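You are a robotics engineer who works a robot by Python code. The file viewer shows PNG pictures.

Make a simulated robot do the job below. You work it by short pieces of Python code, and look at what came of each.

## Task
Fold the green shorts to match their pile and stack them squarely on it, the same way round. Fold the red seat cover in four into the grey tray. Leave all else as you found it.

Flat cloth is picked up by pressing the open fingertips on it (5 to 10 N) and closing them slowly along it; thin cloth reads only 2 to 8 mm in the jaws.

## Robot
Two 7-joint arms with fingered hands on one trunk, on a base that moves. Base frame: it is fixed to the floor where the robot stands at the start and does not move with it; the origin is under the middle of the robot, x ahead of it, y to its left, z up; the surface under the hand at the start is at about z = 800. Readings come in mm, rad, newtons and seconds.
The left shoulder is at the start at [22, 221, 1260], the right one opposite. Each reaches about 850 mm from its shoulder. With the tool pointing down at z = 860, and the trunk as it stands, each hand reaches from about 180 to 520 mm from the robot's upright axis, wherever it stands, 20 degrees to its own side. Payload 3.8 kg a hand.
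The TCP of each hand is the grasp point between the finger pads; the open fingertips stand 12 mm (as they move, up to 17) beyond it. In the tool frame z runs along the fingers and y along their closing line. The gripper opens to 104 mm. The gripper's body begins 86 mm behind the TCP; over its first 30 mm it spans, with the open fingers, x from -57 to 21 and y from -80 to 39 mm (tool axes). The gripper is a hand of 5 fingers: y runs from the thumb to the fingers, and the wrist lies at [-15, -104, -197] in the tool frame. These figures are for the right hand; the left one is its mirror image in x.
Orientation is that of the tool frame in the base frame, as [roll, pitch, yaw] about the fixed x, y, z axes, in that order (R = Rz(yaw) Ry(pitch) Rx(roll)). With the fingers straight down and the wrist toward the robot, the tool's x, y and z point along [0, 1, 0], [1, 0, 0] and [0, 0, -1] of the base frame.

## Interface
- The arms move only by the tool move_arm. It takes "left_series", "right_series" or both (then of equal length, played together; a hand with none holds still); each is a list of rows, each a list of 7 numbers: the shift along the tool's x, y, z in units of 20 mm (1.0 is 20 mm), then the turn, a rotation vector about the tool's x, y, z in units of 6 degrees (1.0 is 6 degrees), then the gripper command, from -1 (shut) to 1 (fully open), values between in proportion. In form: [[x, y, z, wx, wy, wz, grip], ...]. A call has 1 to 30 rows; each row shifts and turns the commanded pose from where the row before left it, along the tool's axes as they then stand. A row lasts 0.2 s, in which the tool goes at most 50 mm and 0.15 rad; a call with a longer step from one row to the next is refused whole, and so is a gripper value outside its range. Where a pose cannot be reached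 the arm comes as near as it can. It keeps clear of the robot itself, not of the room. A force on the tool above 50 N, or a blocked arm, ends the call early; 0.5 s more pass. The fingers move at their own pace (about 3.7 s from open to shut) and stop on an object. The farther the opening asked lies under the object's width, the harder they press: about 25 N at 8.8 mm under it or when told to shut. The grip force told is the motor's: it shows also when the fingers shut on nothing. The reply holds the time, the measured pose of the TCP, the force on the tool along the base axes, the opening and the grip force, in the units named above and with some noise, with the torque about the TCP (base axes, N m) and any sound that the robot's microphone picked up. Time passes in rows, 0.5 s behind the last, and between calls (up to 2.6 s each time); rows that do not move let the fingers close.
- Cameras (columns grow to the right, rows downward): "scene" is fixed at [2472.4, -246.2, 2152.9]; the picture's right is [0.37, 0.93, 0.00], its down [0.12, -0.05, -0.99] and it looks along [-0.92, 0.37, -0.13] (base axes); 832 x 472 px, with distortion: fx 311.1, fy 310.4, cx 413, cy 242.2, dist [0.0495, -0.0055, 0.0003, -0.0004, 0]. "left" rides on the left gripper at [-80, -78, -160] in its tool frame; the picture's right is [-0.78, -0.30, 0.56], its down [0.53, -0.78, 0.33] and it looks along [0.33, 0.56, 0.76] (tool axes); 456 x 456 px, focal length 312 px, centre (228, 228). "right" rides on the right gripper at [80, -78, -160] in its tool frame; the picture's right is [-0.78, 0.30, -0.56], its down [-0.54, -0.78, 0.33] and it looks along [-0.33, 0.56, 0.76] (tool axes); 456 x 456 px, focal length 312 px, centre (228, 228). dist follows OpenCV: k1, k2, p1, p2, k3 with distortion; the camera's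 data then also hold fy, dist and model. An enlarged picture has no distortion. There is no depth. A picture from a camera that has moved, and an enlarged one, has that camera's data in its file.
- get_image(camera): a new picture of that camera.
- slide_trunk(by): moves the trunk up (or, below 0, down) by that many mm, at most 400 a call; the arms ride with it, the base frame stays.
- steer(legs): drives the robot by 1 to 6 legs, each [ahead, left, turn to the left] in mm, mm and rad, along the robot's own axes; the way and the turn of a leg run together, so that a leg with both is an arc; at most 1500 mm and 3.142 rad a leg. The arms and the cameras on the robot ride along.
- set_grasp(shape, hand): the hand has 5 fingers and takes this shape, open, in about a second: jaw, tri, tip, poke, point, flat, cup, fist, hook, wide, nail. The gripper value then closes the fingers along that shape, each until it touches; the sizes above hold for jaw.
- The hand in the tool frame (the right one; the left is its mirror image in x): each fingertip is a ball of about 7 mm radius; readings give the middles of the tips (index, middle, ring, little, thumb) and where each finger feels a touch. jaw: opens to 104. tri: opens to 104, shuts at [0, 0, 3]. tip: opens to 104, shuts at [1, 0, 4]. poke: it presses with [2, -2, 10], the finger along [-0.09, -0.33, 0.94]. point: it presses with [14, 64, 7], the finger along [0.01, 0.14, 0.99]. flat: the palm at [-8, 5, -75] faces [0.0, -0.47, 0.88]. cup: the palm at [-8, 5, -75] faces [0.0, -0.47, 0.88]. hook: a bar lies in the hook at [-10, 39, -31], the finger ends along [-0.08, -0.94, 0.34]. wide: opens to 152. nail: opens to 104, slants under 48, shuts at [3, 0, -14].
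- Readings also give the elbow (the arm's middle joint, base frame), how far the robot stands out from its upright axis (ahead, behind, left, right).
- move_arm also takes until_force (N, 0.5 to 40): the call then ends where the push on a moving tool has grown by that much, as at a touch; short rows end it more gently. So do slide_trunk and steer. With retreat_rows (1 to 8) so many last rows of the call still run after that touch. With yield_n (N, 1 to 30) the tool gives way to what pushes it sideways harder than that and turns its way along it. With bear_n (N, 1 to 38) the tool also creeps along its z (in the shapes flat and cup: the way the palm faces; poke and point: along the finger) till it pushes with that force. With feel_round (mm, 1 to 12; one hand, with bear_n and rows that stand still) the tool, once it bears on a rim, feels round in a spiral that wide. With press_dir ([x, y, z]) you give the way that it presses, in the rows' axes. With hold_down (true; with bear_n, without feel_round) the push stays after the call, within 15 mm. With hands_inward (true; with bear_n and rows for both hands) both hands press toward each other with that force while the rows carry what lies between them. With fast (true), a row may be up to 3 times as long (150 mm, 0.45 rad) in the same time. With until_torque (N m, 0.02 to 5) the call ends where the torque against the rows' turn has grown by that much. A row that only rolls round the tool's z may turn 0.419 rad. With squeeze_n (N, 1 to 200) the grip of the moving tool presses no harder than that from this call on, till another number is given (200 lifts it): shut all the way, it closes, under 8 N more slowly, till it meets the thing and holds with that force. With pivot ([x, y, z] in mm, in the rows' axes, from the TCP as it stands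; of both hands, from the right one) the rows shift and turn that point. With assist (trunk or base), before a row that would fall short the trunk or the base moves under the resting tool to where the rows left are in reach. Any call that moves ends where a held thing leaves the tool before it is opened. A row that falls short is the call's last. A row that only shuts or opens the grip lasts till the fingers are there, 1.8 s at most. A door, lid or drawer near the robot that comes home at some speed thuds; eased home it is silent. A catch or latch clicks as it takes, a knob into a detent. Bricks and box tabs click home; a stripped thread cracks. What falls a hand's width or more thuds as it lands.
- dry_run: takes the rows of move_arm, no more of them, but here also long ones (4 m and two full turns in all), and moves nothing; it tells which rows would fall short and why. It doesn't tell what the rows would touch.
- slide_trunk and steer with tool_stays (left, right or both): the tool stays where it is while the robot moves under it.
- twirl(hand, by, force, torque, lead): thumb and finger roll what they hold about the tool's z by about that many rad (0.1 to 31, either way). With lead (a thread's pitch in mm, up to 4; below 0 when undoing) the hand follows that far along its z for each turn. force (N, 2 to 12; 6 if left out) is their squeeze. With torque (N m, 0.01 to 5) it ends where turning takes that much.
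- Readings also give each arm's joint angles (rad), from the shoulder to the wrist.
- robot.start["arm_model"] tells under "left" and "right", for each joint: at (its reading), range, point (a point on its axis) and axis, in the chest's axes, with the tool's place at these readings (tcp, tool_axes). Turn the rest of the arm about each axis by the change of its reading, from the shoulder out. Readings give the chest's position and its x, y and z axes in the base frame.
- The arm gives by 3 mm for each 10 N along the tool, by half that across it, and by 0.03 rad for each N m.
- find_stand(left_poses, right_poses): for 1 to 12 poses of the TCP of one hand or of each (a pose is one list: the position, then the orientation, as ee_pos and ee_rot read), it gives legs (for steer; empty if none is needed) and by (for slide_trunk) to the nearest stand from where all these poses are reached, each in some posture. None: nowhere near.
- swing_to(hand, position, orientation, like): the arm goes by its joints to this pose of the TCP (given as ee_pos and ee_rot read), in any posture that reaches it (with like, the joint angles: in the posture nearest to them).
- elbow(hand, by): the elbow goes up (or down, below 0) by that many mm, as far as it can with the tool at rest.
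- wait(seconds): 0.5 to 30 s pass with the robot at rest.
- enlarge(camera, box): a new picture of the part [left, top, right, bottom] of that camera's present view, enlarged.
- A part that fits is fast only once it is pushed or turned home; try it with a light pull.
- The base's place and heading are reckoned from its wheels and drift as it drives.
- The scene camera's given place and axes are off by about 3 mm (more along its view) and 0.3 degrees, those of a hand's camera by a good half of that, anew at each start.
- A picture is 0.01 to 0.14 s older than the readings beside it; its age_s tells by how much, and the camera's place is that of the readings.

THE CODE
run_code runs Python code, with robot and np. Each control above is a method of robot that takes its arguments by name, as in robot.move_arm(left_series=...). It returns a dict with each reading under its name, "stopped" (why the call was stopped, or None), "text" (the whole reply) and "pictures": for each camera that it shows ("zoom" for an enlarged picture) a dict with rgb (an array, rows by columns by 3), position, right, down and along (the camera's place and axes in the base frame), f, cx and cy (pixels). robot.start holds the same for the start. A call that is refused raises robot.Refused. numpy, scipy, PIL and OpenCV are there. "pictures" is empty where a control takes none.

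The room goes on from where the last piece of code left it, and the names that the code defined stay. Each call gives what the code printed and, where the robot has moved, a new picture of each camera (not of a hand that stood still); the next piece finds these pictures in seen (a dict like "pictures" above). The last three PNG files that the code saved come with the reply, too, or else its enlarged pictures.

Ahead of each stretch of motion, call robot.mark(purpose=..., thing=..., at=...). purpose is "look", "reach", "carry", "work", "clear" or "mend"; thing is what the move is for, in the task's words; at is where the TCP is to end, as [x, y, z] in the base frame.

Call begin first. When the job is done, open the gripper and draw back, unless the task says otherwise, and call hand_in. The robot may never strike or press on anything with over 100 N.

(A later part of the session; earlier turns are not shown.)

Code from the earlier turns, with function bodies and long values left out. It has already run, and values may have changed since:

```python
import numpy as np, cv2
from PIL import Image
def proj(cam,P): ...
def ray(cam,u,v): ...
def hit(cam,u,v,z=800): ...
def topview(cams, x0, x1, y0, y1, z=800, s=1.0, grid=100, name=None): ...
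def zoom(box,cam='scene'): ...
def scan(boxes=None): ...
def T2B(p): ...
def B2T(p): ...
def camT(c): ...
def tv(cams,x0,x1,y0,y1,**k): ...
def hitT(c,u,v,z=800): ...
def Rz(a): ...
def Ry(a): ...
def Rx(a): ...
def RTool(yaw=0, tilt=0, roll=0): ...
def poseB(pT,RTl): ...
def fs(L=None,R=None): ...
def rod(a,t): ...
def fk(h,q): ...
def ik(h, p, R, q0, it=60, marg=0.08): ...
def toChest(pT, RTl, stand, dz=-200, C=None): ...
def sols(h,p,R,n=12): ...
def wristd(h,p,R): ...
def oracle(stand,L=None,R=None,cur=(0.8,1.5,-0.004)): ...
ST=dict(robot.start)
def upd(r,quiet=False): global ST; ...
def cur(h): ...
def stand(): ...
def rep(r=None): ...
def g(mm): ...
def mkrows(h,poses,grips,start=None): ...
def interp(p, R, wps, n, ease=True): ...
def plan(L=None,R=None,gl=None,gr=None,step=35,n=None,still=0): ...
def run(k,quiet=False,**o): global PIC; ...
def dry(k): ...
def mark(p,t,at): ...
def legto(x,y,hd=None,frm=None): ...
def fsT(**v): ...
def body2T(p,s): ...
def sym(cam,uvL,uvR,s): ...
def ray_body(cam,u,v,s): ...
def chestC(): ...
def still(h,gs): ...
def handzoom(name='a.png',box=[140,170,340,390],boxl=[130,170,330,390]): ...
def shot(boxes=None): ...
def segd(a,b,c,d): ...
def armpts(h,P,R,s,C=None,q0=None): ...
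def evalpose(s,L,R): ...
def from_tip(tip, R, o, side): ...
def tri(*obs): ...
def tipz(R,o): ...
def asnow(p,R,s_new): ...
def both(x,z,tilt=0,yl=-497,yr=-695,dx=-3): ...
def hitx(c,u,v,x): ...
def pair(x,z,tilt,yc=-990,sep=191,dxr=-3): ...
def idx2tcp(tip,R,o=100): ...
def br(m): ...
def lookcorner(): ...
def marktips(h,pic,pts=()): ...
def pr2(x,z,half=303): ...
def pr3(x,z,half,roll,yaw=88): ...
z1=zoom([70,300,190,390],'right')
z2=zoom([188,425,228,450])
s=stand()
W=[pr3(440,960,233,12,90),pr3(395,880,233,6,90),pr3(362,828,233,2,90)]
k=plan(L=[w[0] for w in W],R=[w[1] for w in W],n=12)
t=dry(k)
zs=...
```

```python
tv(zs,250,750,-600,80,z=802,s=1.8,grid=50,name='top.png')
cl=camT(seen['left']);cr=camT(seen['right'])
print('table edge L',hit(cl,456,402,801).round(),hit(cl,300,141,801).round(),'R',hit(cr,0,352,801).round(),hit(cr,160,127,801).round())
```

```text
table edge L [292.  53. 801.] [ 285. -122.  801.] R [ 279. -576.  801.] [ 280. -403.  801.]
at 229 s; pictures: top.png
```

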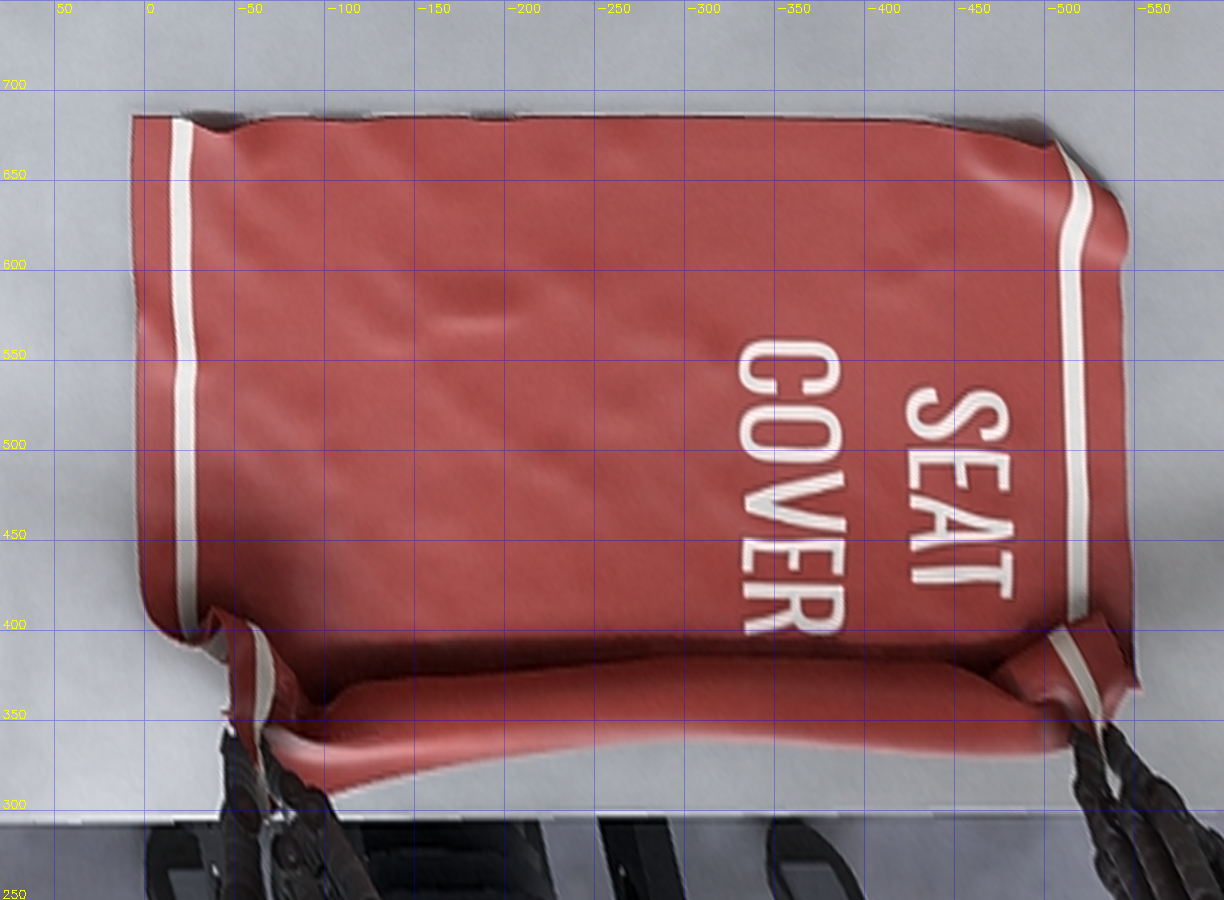

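```python
mark('work','red seat cover',[293,-503,815])
s=stand();r=upd(robot.steer(legs=[legto(s[0]-68,s[1])]),quiet=True)
pl,Rl=cur('left');pr,Rr_=cur('right');print(pl,pr)
xl=295
def rel(h,sg):
    p,R=cur(h);ps=[];gs=[]
    for dy,z,o in [(0,820,0),(0,815,0),(1,814,14),(3,814,20),(6,814,26),(9,814,32),(12,815,38),(14,822,42),(14,845,44),(12,880,44)]:
        ps.append((np.array([xl+max(0,z-822)*0.4,p[1]+sg*dy,z]),R));gs.append(g(o))
    return mkrows(h,ps,gs)
k={'left_series':rel('left',1),'right_series':rel('right',-1)}
t=dry(k)
if 'every row' in t:
    mark('clear','red seat cover',[318,-515,880]);run(k)
    zs=zoom([170,365,330,465]);Image.fromarray(cv2.resize(zs['rgb'],None,fx=1.5,fy=1.5,interpolation=cv2.INTER_CUBIC)).save('a.png')
    tv(zs,250,750,-600,80,z=802,s=1.8,grid=50,name='top.png')
```

```text
[293.52871226 -36.62765459 828.4       ] [ 293.51777278 -502.14943698  828.5       ]
dry: every row is in reach
left fingertips at the last pose, as now bent (base frame): [[281.0, -148.0, 877.0], [291.0, -142.0, 939.0], [308.0, -146.0, 947.0], [320.0, -149.0, 951.0], [289.0, -137.0, 879.0]]
right fingertips at the last pose, as now bent (base frame): [[103.0, -589.0, 878.0], [107.0, -601.0, 940.0], [122.0, -608.0, 947.0], [132.0, -614.0, 953.0], [100.0, -602.0, 879.0]]
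left [317.6 -25.  880.5] z [ 0.03 -0.   -1.  ] y [ 0. -1.  0.] F [-1.1 -0.2 -0.3] open 43.1 gf 0.1 q [ 1.3   1.6  -0.9   2.26  2.16 -1.24 -0.98]
right [ 317.4 -514.6  880.5] z [ 0.03 -0.   -1.  ] y [-0.  1. -0.] F [-0.2  0.3 -0.3] open 42.0 gf 0.1 q [ 1.78  1.65 -1.38  2.21  2.18 -1.3  -1.07]
stand [-5.830e+01 -2.521e+02 -1.000e-01] chest [ -10. -254. 1052.] t 233.7
  | left joints allow a turn about the tool's z of: [2.618, -0.524] / right joints allow a turn about the tool's z of: [0.698, -2.443] / stops so far: 1
at 234 s; pictures: scene, right, left, a.png, top.png
```

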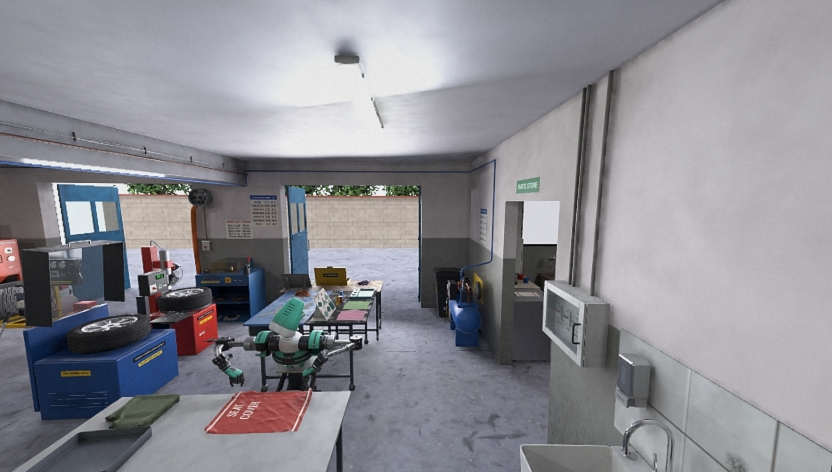

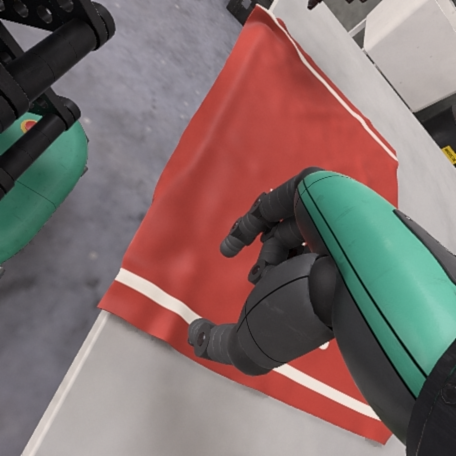

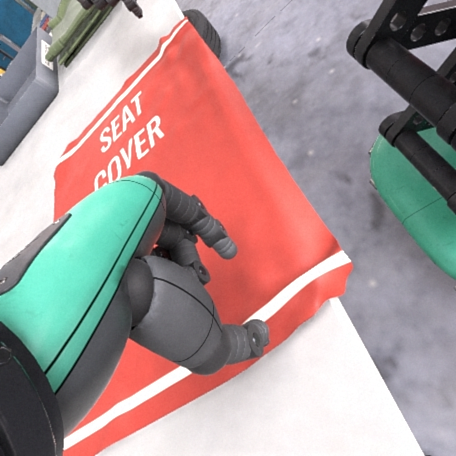

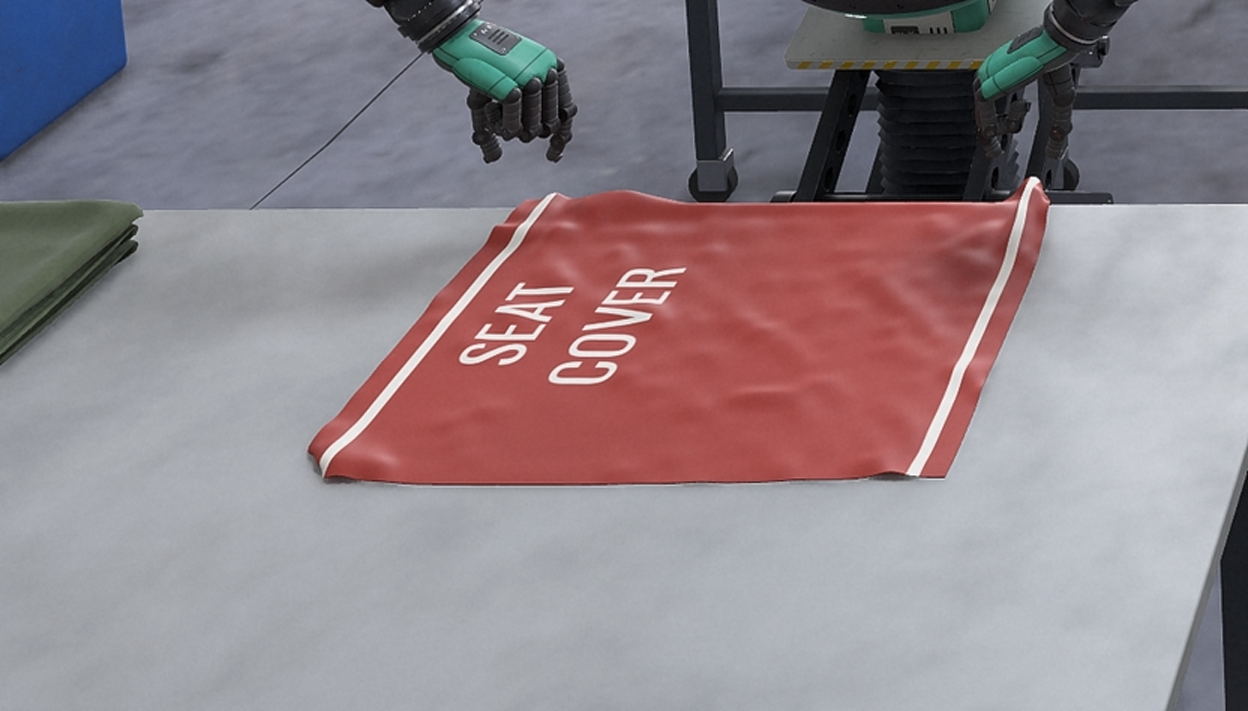

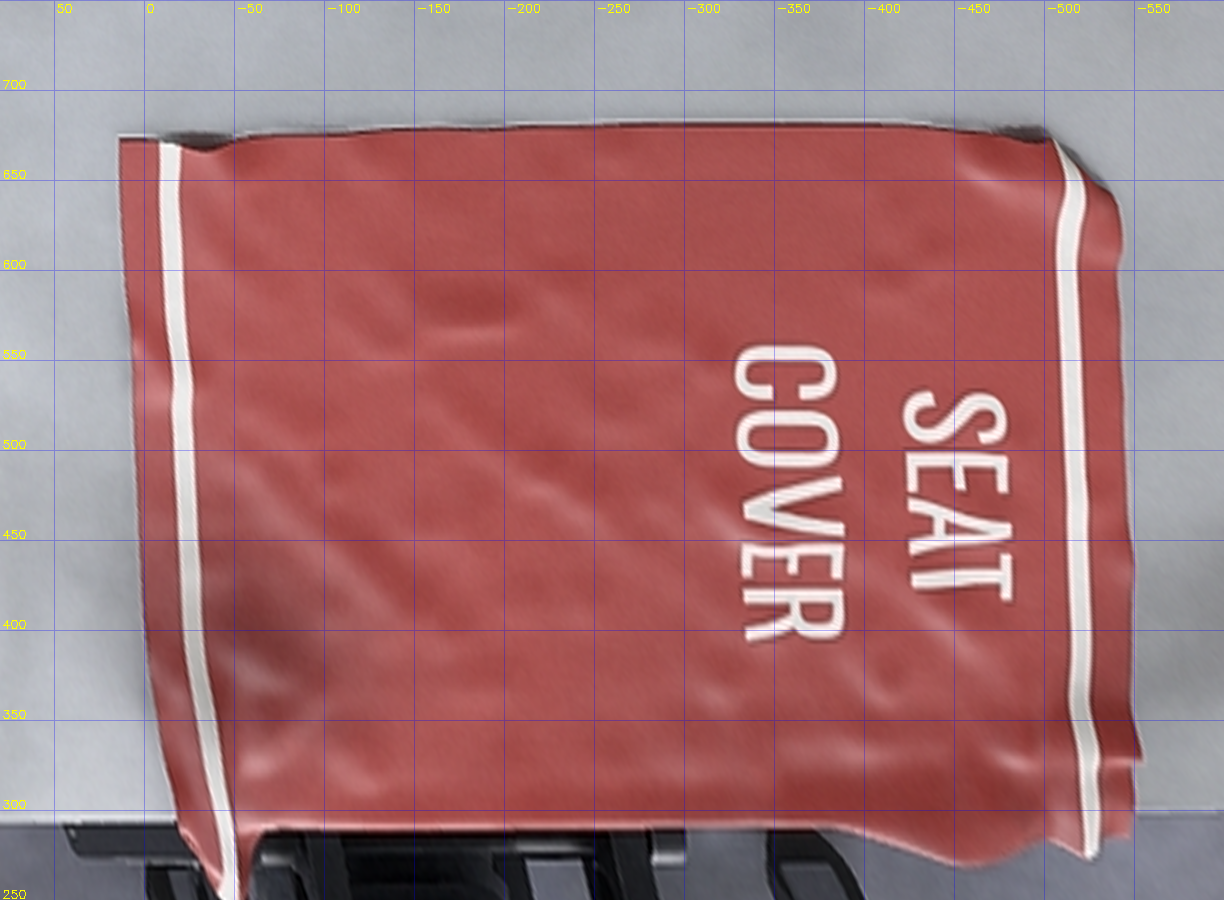

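```python
CC=chestC()
def wd(h,P,R,s): return int(wristd(h,*toChest(P,R,s,C=CC)))
for s_ in [(-58,-252,0),(-10,-270,0),(-10,-290,15),(10,-300,20),(20,-330,20)]:
    out=[]
    for (y,z,dx,tl) in [(-269,811,0,0),(-390,1085,30,0),(-140,825,30,-35)]:
        out.append((wd('left',[312+dx,y,z],RTool(-90,-tl,0),s_),wd('right',[645+dx,y,z],RTool(90,tl,-10),s_)))
    print(s_,out)
s_=(0,-300,15)
for (y,z,dx,tl) in [(-269,811,0,0),(-390,1085,30,0),(-140,825,30,-35)]:
    evalpose(s_,([312+dx,y,z],RTool(-90,-tl,0)),([645+dx,y,z],RTool(90,tl,-10)))
print(RTool(90,-35,0)[:,2],RTool(-90,35,0)[:,2])
```

```text
(-58, -252, 0) [(327, 605), (479, 671), (359, 723)]
(-10, -270, 0) [(277, 562), (438, 626), (321, 692)]
(-10, -290, 15) [(330, 506), (476, 576), (376, 641)]
(10, -300, 20) [(328, 470), (472, 544), (379, 610)]
(20, -330, 20) [(310, 468), (452, 535), (381, 620)]
[   0 -300   15] err 0.002 0.0 gap 258 qL [ 1.33  0.6  -1.23  2.27  1.44 -1.24 -0.29] qR [ 1.71  0.8  -1.47  1.47  1.78 -0.96 -0.8 ] elb [210. 132. 923.] [ 405. -618. 1013.]
[   0 -300   15] err 0.0 0.001 gap 177 qL [ 2.01  0.01 -1.    1.65  1.86 -1.48 -0.06] qR [ 2.11  0.77 -1.22  1.04  1.92 -1.62 -0.94] elb [ 308.  -12. 1105.] [ 400. -613. 1111.]
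[   0 -300   15] err 0.0 0.066 gap 258 qL [ 1.12  1.17 -1.11  2.06  2.47 -1.   -1.45] qR [ 1.87 -0.13 -1.65  0.46  1.58 -1.42 -0.82] elb [ 68. 213. 959.] [ 369. -307. 1041.]
[-1.27359553e-16 -5.73576436e-01 -8.19152044e-01] [ 1.27359553e-16 -5.73576436e-01 -8.19152044e-01]
at 234 s; pictures: none, as the robot has not moved
```

```python
mark('reach','red seat cover',[630,-540,880])
r=upd(robot.steer(legs=[legto(20,-295,20)]),quiet=True)
k=plan(L=[([330,-255,890],RTool(-90,0,0))],R=[([655,-560,880],RTool(90,10,-10))],gl=g(44),gr=g(44),step=42)
t=dry(k)
if 'every row' in t:
    run(k)
    z1=zoom([120,150,300,380],'right');Image.fromarray(cv2.resize(z1['rgb'],None,fx=2,fy=2,interpolation=cv2.INTER_CUBIC)).save('b.png')
    z2=zoom([200,424,222,440]);Image.fromarray(cv2.resize(z2['rgb'],None,fx=1.3,fy=1.3,interpolation=cv2.INTER_CUBIC)).save('a.png')
```

```text
dry: every row is in reach
left fingertips at the last pose, as now bent (base frame): [[201.0, -387.0, 886.0], [222.0, -360.0, 937.0], [238.0, -363.0, 946.0], [249.0, -367.0, 952.0], [223.0, -332.0, 887.0]]
right fingertips at the last pose, as now bent (base frame): [[411.0, -737.0, 881.0], [394.0, -776.0, 927.0], [407.0, -786.0, 937.0], [415.0, -792.0, 944.0], [389.0, -791.0, 871.0]]
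left [ 331.1 -255.7  889.9] z [-0. -0. -1.] y [-0. -1.  0.] F [-0.2 -0.5 -0.1] open 43.1 gf 0.0 q [ 1.54  0.5  -1.15  2.21  1.68 -1.31 -0.26]
right [ 656.4 -559.6  878.8] z [ 0.18  0.17 -0.97] y [-0.    0.98  0.17] F [-0.2  0.9 -0.2] open 42.0 gf 0.1 q [ 1.69  1.54 -1.37  1.42  2.34 -1.31 -1.49]
stand [  19.5 -297.    19.5] chest [  67. -281. 1050.] t 238.2
  | left joints allow a turn about the tool's z of: [2.967, -1.745] / right joints allow a turn about the tool's z of: [4.014, -1.745] / stops so far: 1
at 238 s; pictures: scene, right, left, b.png, a.png
```

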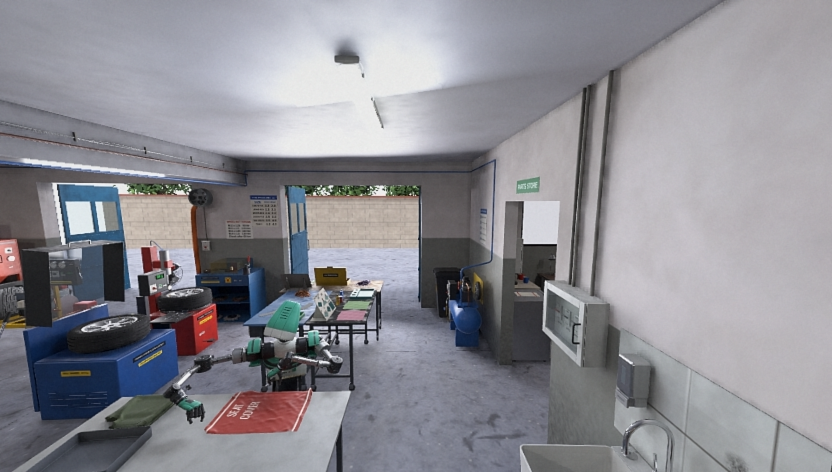

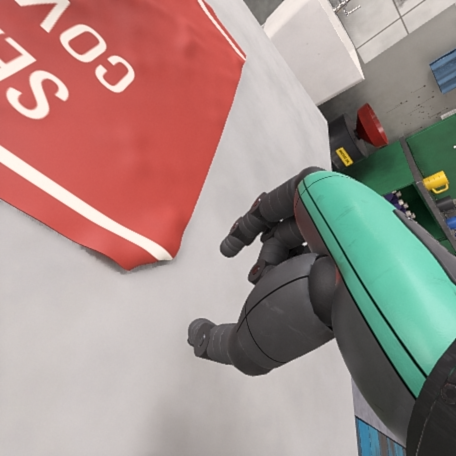

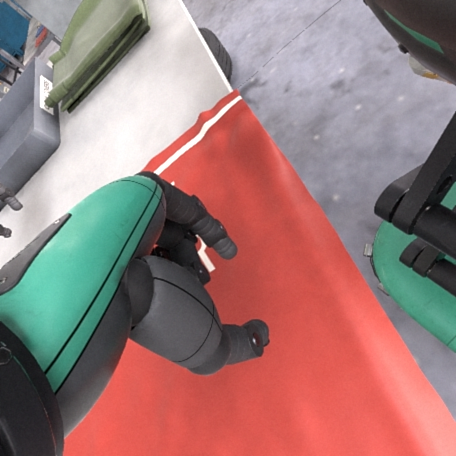

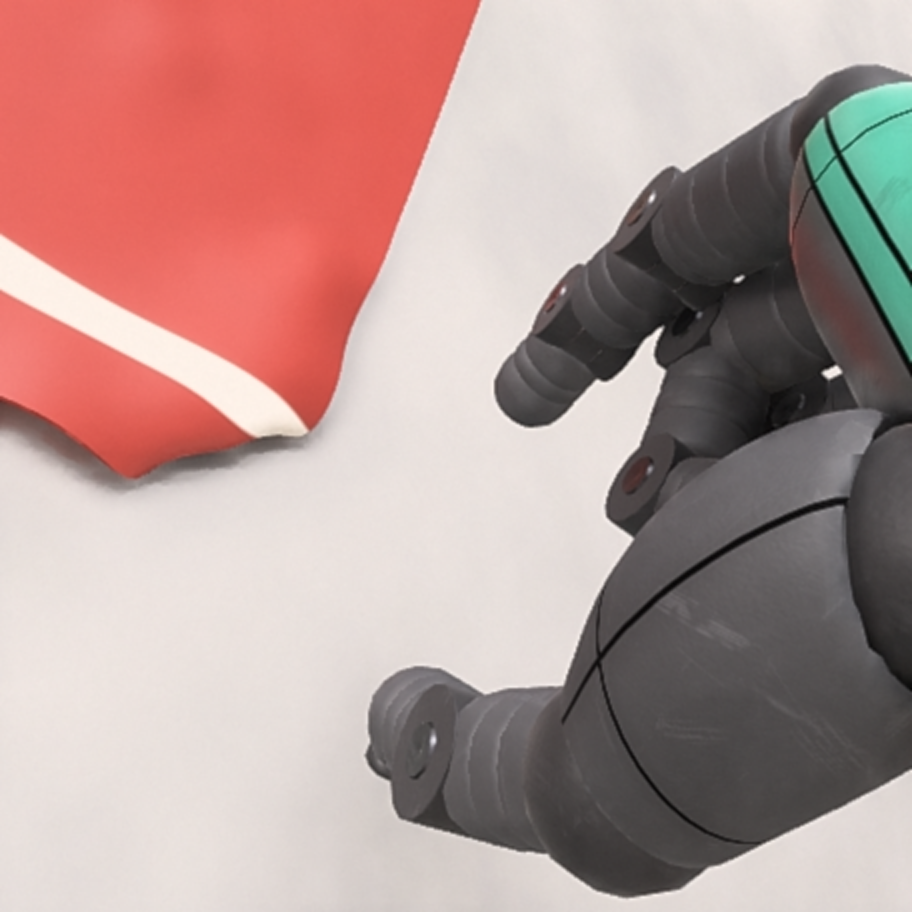

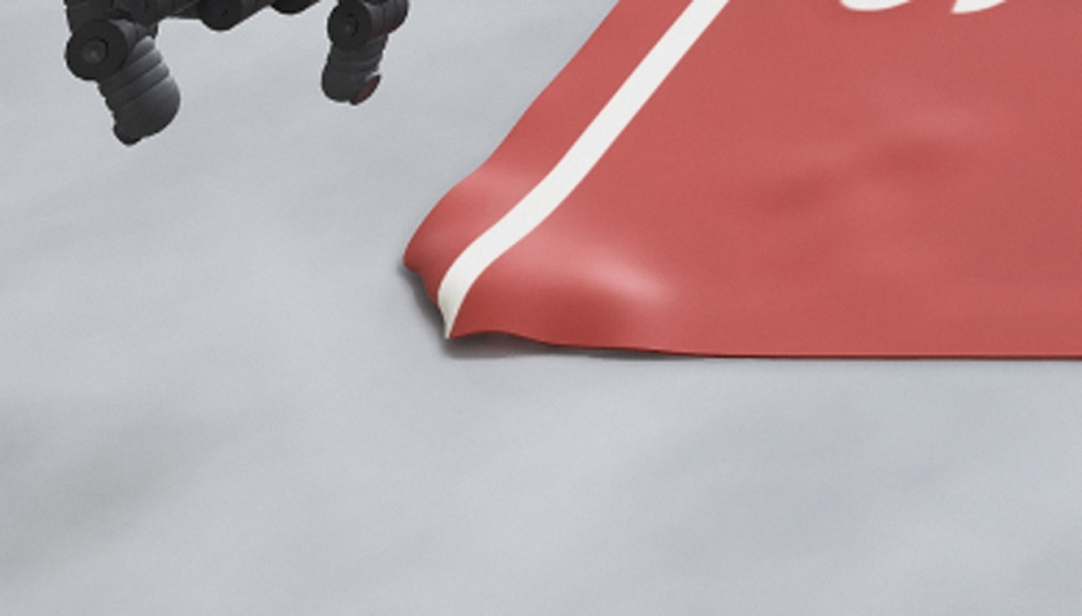

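```python
rep()
```

```text
left [ 331.1 -255.7  889.9] z [-0. -0. -1.] y [-0. -1.  0.] F [-0.2 -0.5 -0.1] open 43.1 gf 0.0 q [ 1.54  0.5  -1.15  2.21  1.68 -1.31 -0.26]
right [ 656.4 -559.6  878.8] z [ 0.18  0.17 -0.97] y [-0.    0.98  0.17] F [-0.2  0.9 -0.2] open 42.0 gf 0.1 q [ 1.69  1.54 -1.37  1.42  2.34 -1.31 -1.49]
stand [  19.5 -297.    19.5] chest [  67. -281. 1050.] t 238.2
at 238 s; pictures: none, as the robot has not moved
```

```python
z=zoom([170,365,330,465])
from PIL import Image
Image.fromarray(z['rgb']).save('z.png')
cl=robot.get_image(camera='left')['pictures']['left'];cr=robot.get_image(camera='right')['pictures']['right']
tv([z,cl,cr],230,730,-620,80,z=803,name='tv1.png')
Image.fromarray(np.hstack([cl['rgb'],cr['rgb']])).resize((1824,912)).save('h.png')
```

```text
at 238 s; pictures: z.png, tv1.png, h.png
```

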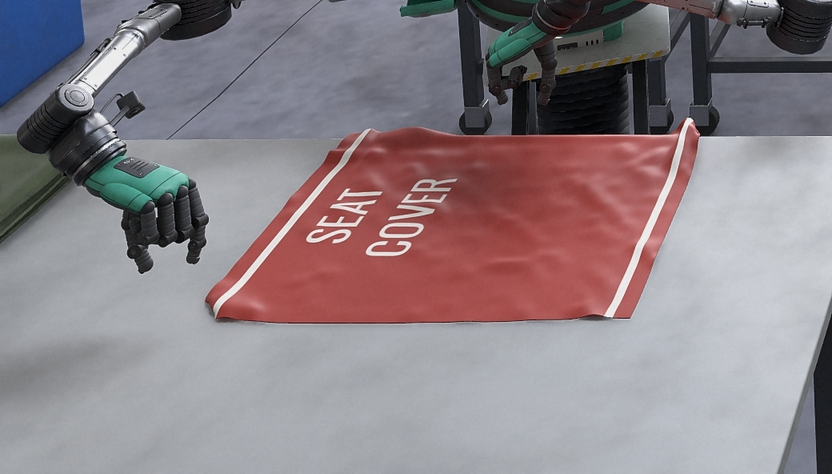

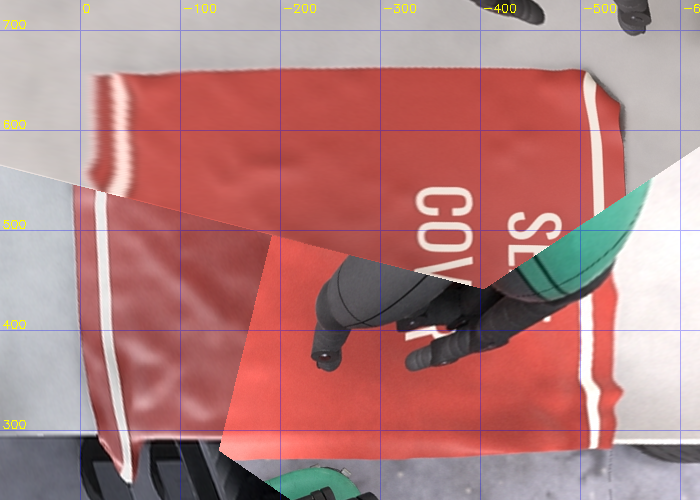

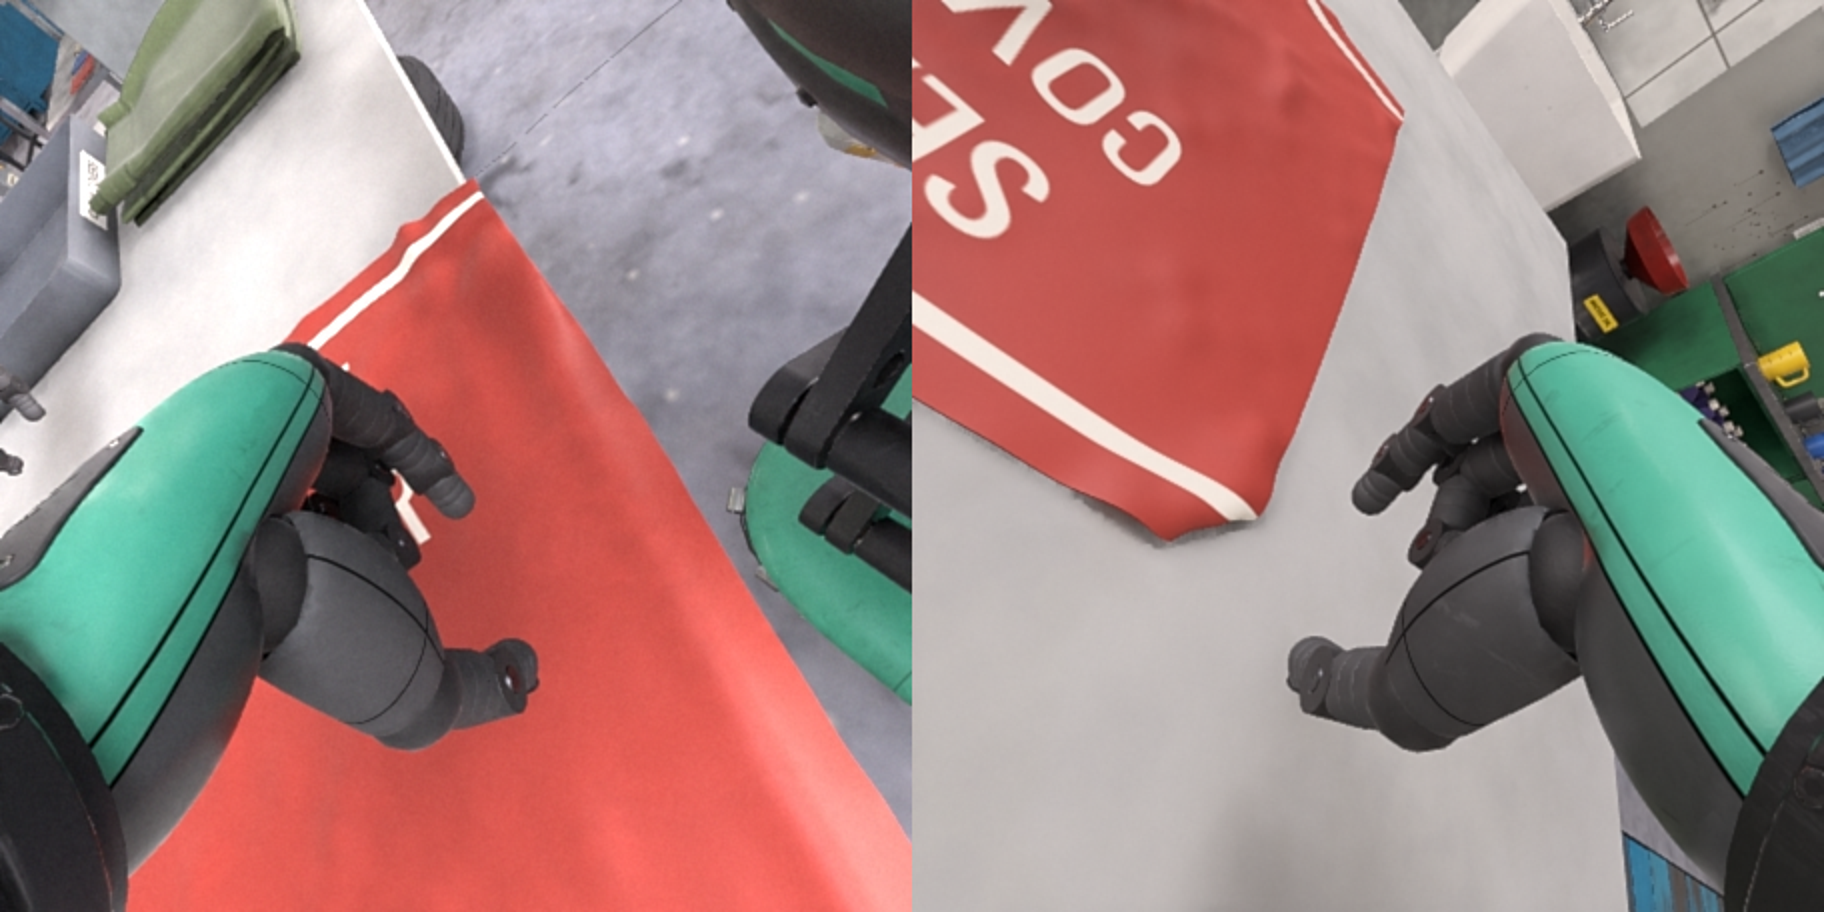

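```python
tv([z],230,730,-620,80,z=803,name='tv1.png',s=1.5,grid=50)
def tips(h):
    p,R=cur(h); o=43
    sx=1 if h=='right' else -1
    return [p+R@np.array([sx*1,(o/2+7),4]),p+R@np.array([0,-(o/2+7),3])]
z2=zoom([180,365,290,430])
im=z2['rgb'].copy()
for h in ['left','right']:
    for t in tips(h):
        uv,_=proj(camT(z2),np.array(t)); print(h,t.round(),uv.round())
        cv2.circle(im,(int(uv[0]),int(uv[1])),3,(255,255,0),1)
Image.fromarray(im).resize((1664,int(1664*im.shape[0]/im.shape[1]))).save('z2.png')
print([k for k in robot.start.keys()])
```

```text
left [ 330. -284.  886.] [668. 149.]
left [ 331. -227.  887.] [727. 149.]
right [ 656. -531.  880.] [194. 384.]
right [ 657. -587.  871.] [126. 394.]
['stopped', 'text', 'clock', 'left_ee_pos', 'left_ee_rot', 'left_force', 'left_torque', 'left_opening', 'left_gripper_force', 'left_shape', 'left_fingertips', 'left_joint angles', 'left_elbow', 'right_ee_pos', 'right_ee_rot', 'right_force', 'right_torque', 'right_opening', 'right_gripper_force', 'right_shape', 'right_fingertips', 'right_joint angles', 'right_elbow', 'trunk travel left (down, up)', 'robot x, y, heading', 'stands out', 'chest position', 'chest axes', 'pictures', 'arm_model']
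at 238 s; pictures: tv1.png, z2.png
```

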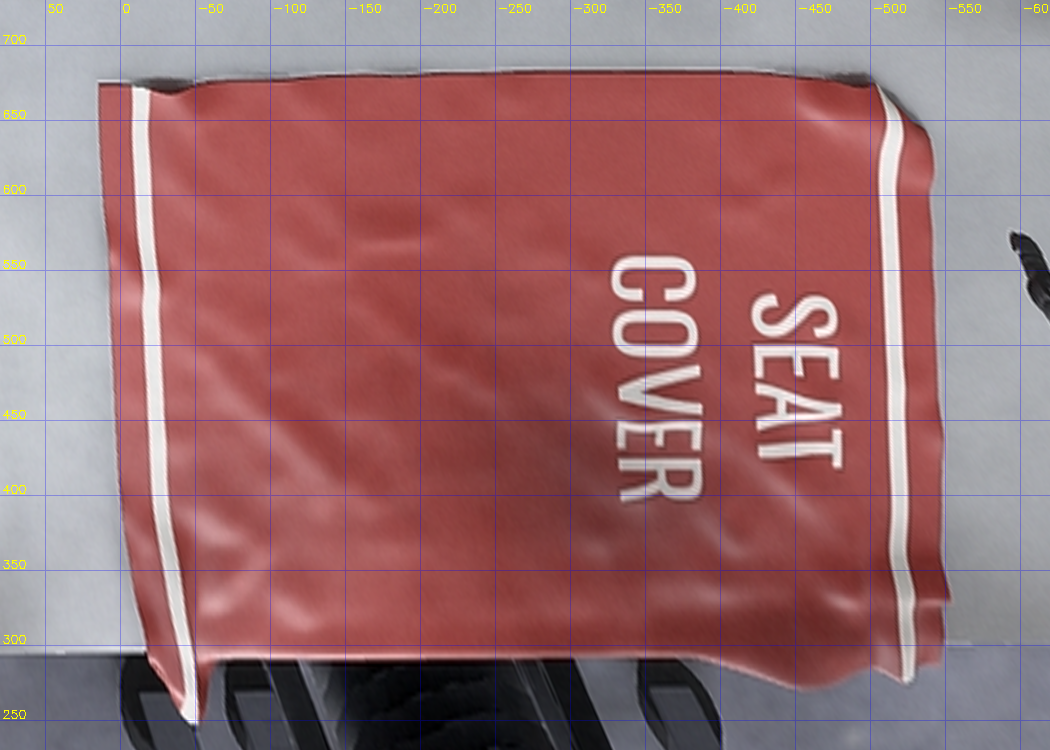

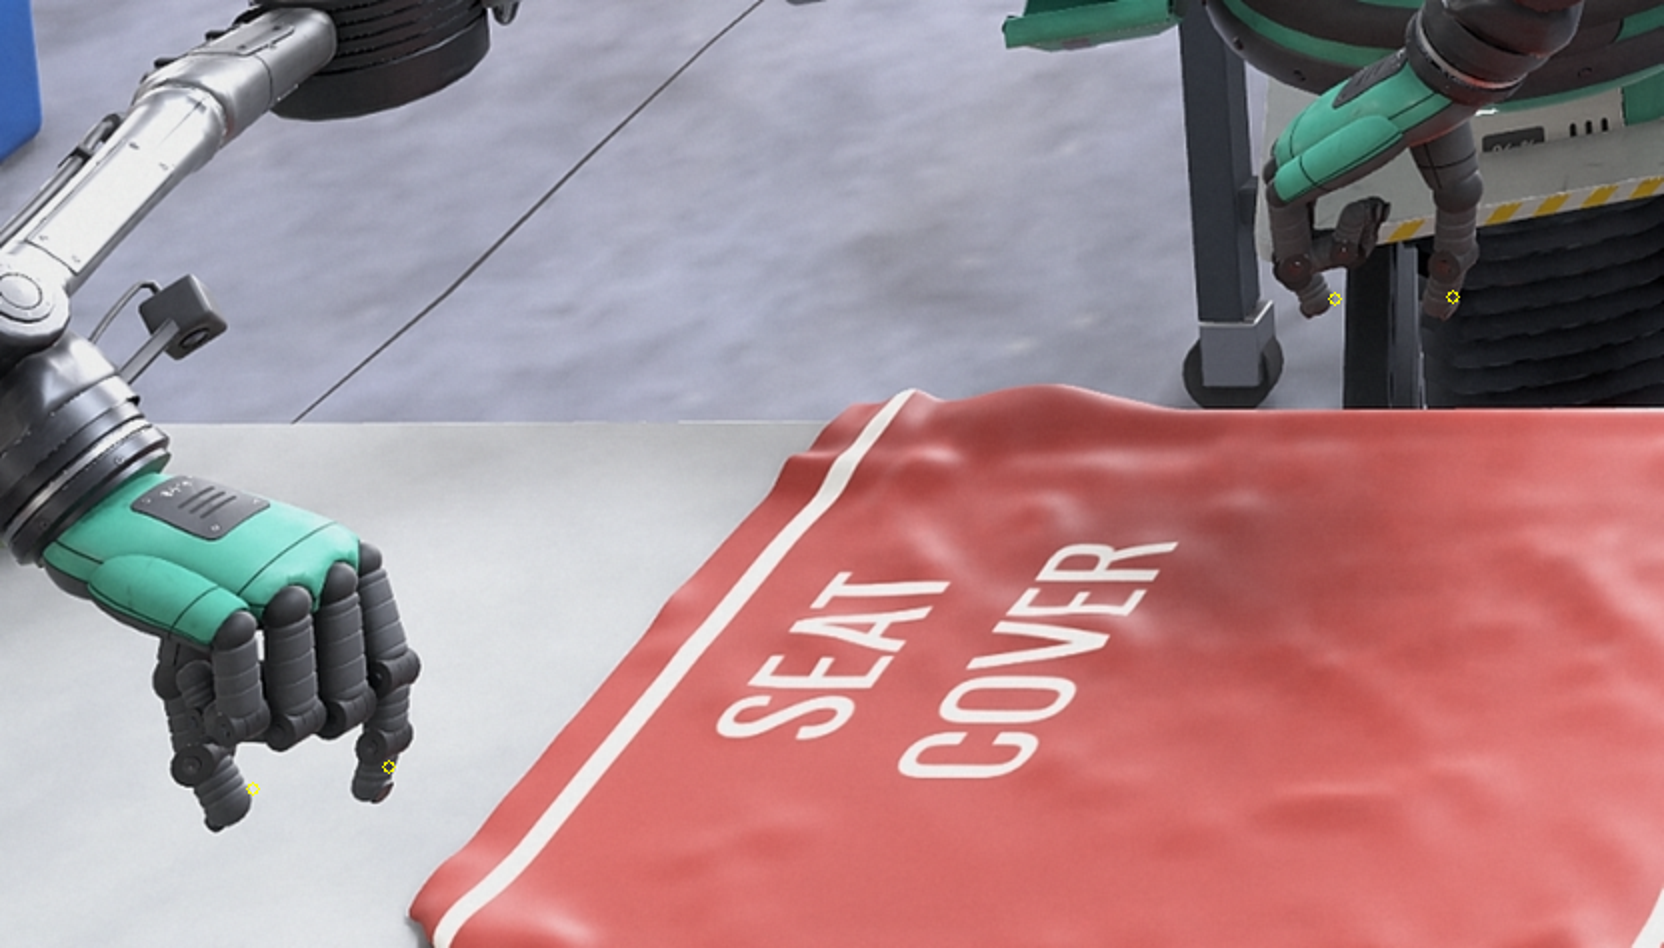

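```python
c2=camT(z2)
for h,pp in [('left',[(1315,303),(1440,303)]),('right',[(375,785),(225,810)])]:
    for t,(u,v) in zip(tips(h),pp):
        print(h,(hit(c2,u/2,v/2,t[2])-t).round(1))
r=robot.get_image(camera='scene'); print(r.keys())
```

```text
left [ 4.4 -8.2  0. ]
left [ 4.7 -4.4  0. ]
right [11.   1.3  0. ]
right [13.2 -2.4  0. ]
dict_keys(['stopped', 'text', 'taken', 'pictures'])
at 238 s; pictures: none, as the robot has not moved
```

```python
s=stand()
RL0=RTool(-90,0,0);RR0=RTool(90,0,-10)
def P1(y,z,dx=0,t=0,spread=0):
    return ([307+dx,y-2.5,z],RTool(-90,t,0)),([638+dx+spread,y+2.5,z],RTool(90,-t,-10))
seq=[P1(-265.5,822),P1(-300,950,10),P1(-410,1095,25),P1(-410,1070,25),P1(-340,1030,25,8),P1(-250,930,25,18),P1(-160,825,25,25)]
for L,R in seq: evalpose(s,L,R); print('   wd',wd('left',*L,s),wd('right',*R,s))
k=plan(L=[a for a,b in seq],R=[b for a,b in seq],n=30)
dry(k)
```

```text
[  20. -297.   19.] err 0.001 0.001 gap 254 qL [ 1.43  0.53 -1.3   2.29  1.48 -1.21 -0.24] qR [ 1.71  1.   -1.46  1.7   1.74 -0.95 -0.68] elb [220. 139. 939.] [ 424. -633. 1019.]
   wd 312 456
[  20. -297.   19.] err 0.0 0.0 gap 240 qL [ 1.69  0.31 -1.11  2.14  1.72 -1.36 -0.08] qR [ 1.87  1.03 -1.3   1.62  1.86 -1.25 -0.69] elb [ 276.   95. 1007.] [ 421. -639. 1052.]
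   wd 349 471
[  20. -297.   19.] err 0.0 0.0 gap 145 qL [ 2.05 -0.16 -0.96  1.59  1.83 -1.48 -0.02] qR [ 2.07  1.01 -1.1   1.29  1.92 -1.69 -0.84] elb [ 312.  -34. 1113.] [ 415. -639. 1092.]
   wd 475 531
[  20. -297.   19.] err 0.0 0.0 gap 145 qL [ 1.99 -0.14 -1.    1.66  1.8  -1.45 -0.01] qR [ 2.02  1.06 -1.13  1.36  1.94 -1.63 -0.85] elb [ 315.  -28. 1098.] [ 409. -651. 1082.]
   wd 462 520
[  20. -297.   19.] err 0.0 0.0 gap 192 qL [ 1.78  0.17 -0.99  1.98  1.8  -1.34 -0.07] qR [ 2.01  0.92 -1.22  1.41  1.81 -1.58 -0.72] elb [ 296.   62. 1035.] [ 433. -613. 1083.]
   wd 391 512
[  20. -297.   19.] err 0.001 0.0 gap 254 qL [ 1.38  0.64 -0.98  2.25  1.85 -1.15 -0.43] qR [ 1.93  0.68 -1.37  1.38  1.63 -1.46 -0.6 ] elb [194. 162. 943.] [ 461. -547. 1066.]
   wd 323 517
[  20. -297.   19.] err 0.0 0.0 gap 255 qL [ 1.04  0.99 -0.96  2.2   2.07 -1.06 -1.05] qR [ 1.83  0.35 -1.52  1.11  1.51 -1.35 -0.56] elb [ 80. 204. 921.] [ 469. -448. 1037.]
   wd 337 560
dry: every row is in reach
left fingertips at the last pose, as now bent (base frame): [[237.0, -300.0, 834.0], [264.0, -255.0, 866.0], [281.0, -255.0, 873.0], [294.0, -257.0, 878.0], [257.0, -250.0, 810.0]]
right fingertips at the last pose, as now bent (base frame): [[566.0, -371.0, 810.0], [562.0, -378.0, 871.0], [577.0, -382.0, 882.0], [587.0, -384.0, 890.0], [546.0, -421.0, 835.0]]
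at 238 s; pictures: scene
```

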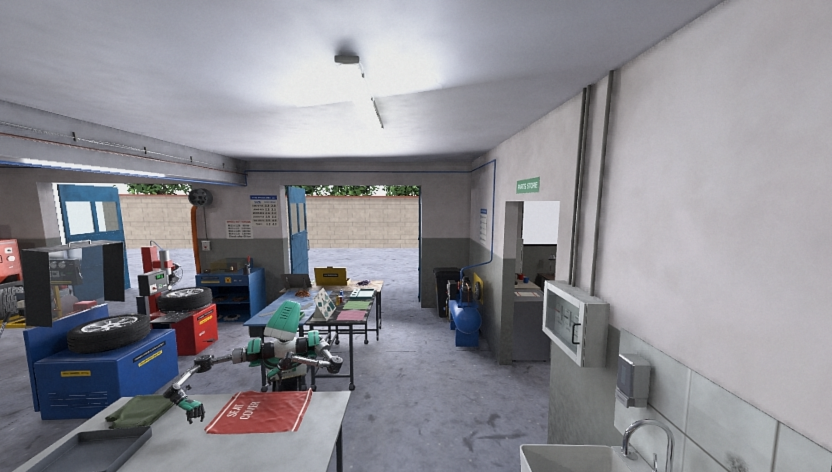

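```python
mark('reach','red seat cover',[638,-263,824])
k=plan(L=[([310,-267,850],RL0),([307,-268,824],RL0)],R=[([642,-330,872],RR0),([638,-270,848],RR0),([638,-263,824],RR0)],gl=g(42),gr=g(42),step=38)
r=run(k)
```

```text
left [ 306.7 -266.8  823.6] z [ 0.  0. -1.] y [-0. -1. -0.] F [ 0.  -0.5  0.3] open 42.6 gf 0.0 q [ 1.44  0.53 -1.31  2.29  1.48 -1.21 -0.24]
right [ 638.3 -263.   824.2] z [ 0.17 -0.   -0.99] y [ 0.01  1.   -0.  ] F [-0.7  0.3 -0.3] open 41.2 gf 0.0 q [ 1.76  1.   -1.52  1.7   1.76 -0.93 -0.67]
stand [  19.5 -297.    19.5] chest [  66. -281. 1052.] t 240.9
  | left joints allow a turn about the tool's z of: [3.142, -0.698] / right joints allow a turn about the tool's z of: [3.316, -2.443] / stops so far: 1
at 241 s; pictures: scene, right, left
```

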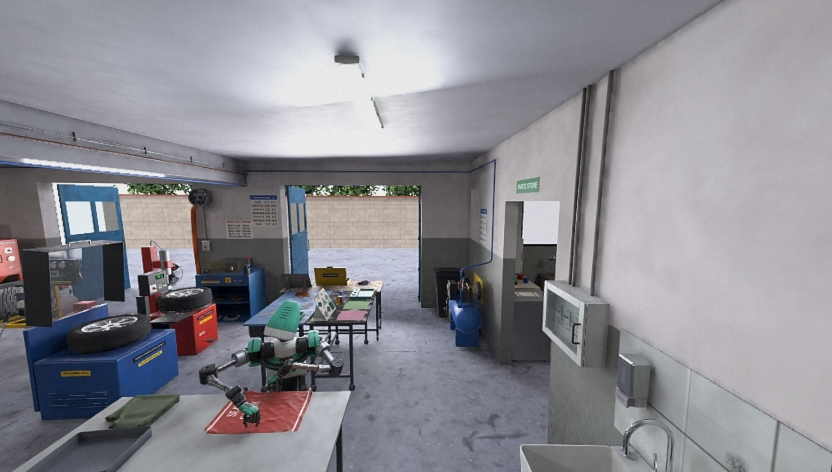

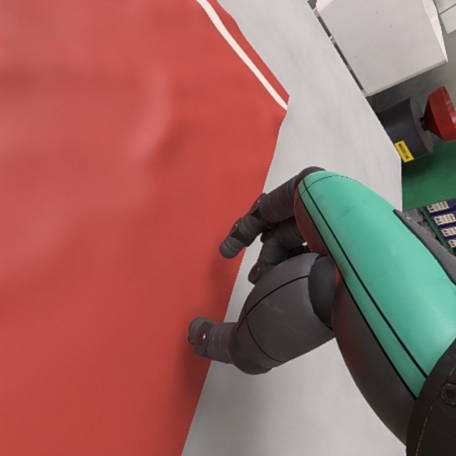

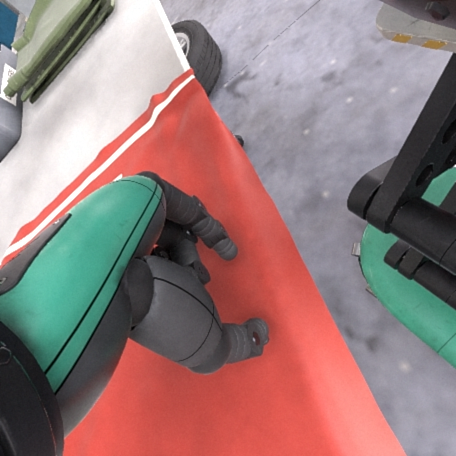

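```python
z=zoom([180,365,330,450])
Image.fromarray(z['rgb']).resize((1664,int(1664*z['rgb'].shape[0]/z['rgb'].shape[1]))).save('z.png')
a=tv([seen['right']],230,730,-620,80,z=803,s=1.3,grid=50);b=tv([seen['left']],230,730,-620,80,z=803,s=1.3,grid=50)
Image.fromarray(np.hstack([a,b])).save('tv1.png')
for h in ['left','right']: print(h,[B2T(t).round() for t in ST[h+'_fingertips']] if not isinstance(ST[h+'_fingertips'],dict) else ST[h+'_fingertips'])
```

```text
left [array([-10.,  25.,   4.]), array([ 10.,  -1., -47.]), array([ 26.,   4., -56.]), array([ 37.,   6., -61.]), array([ 11., -27.,   3.])]
right [array([-10.,  25.,   5.]), array([ -6.,  -7., -49.]), array([-20., -16., -56.]), array([-31., -21., -62.]), array([ 11., -27.,   3.])]
at 241 s; pictures: z.png, tv1.png
```

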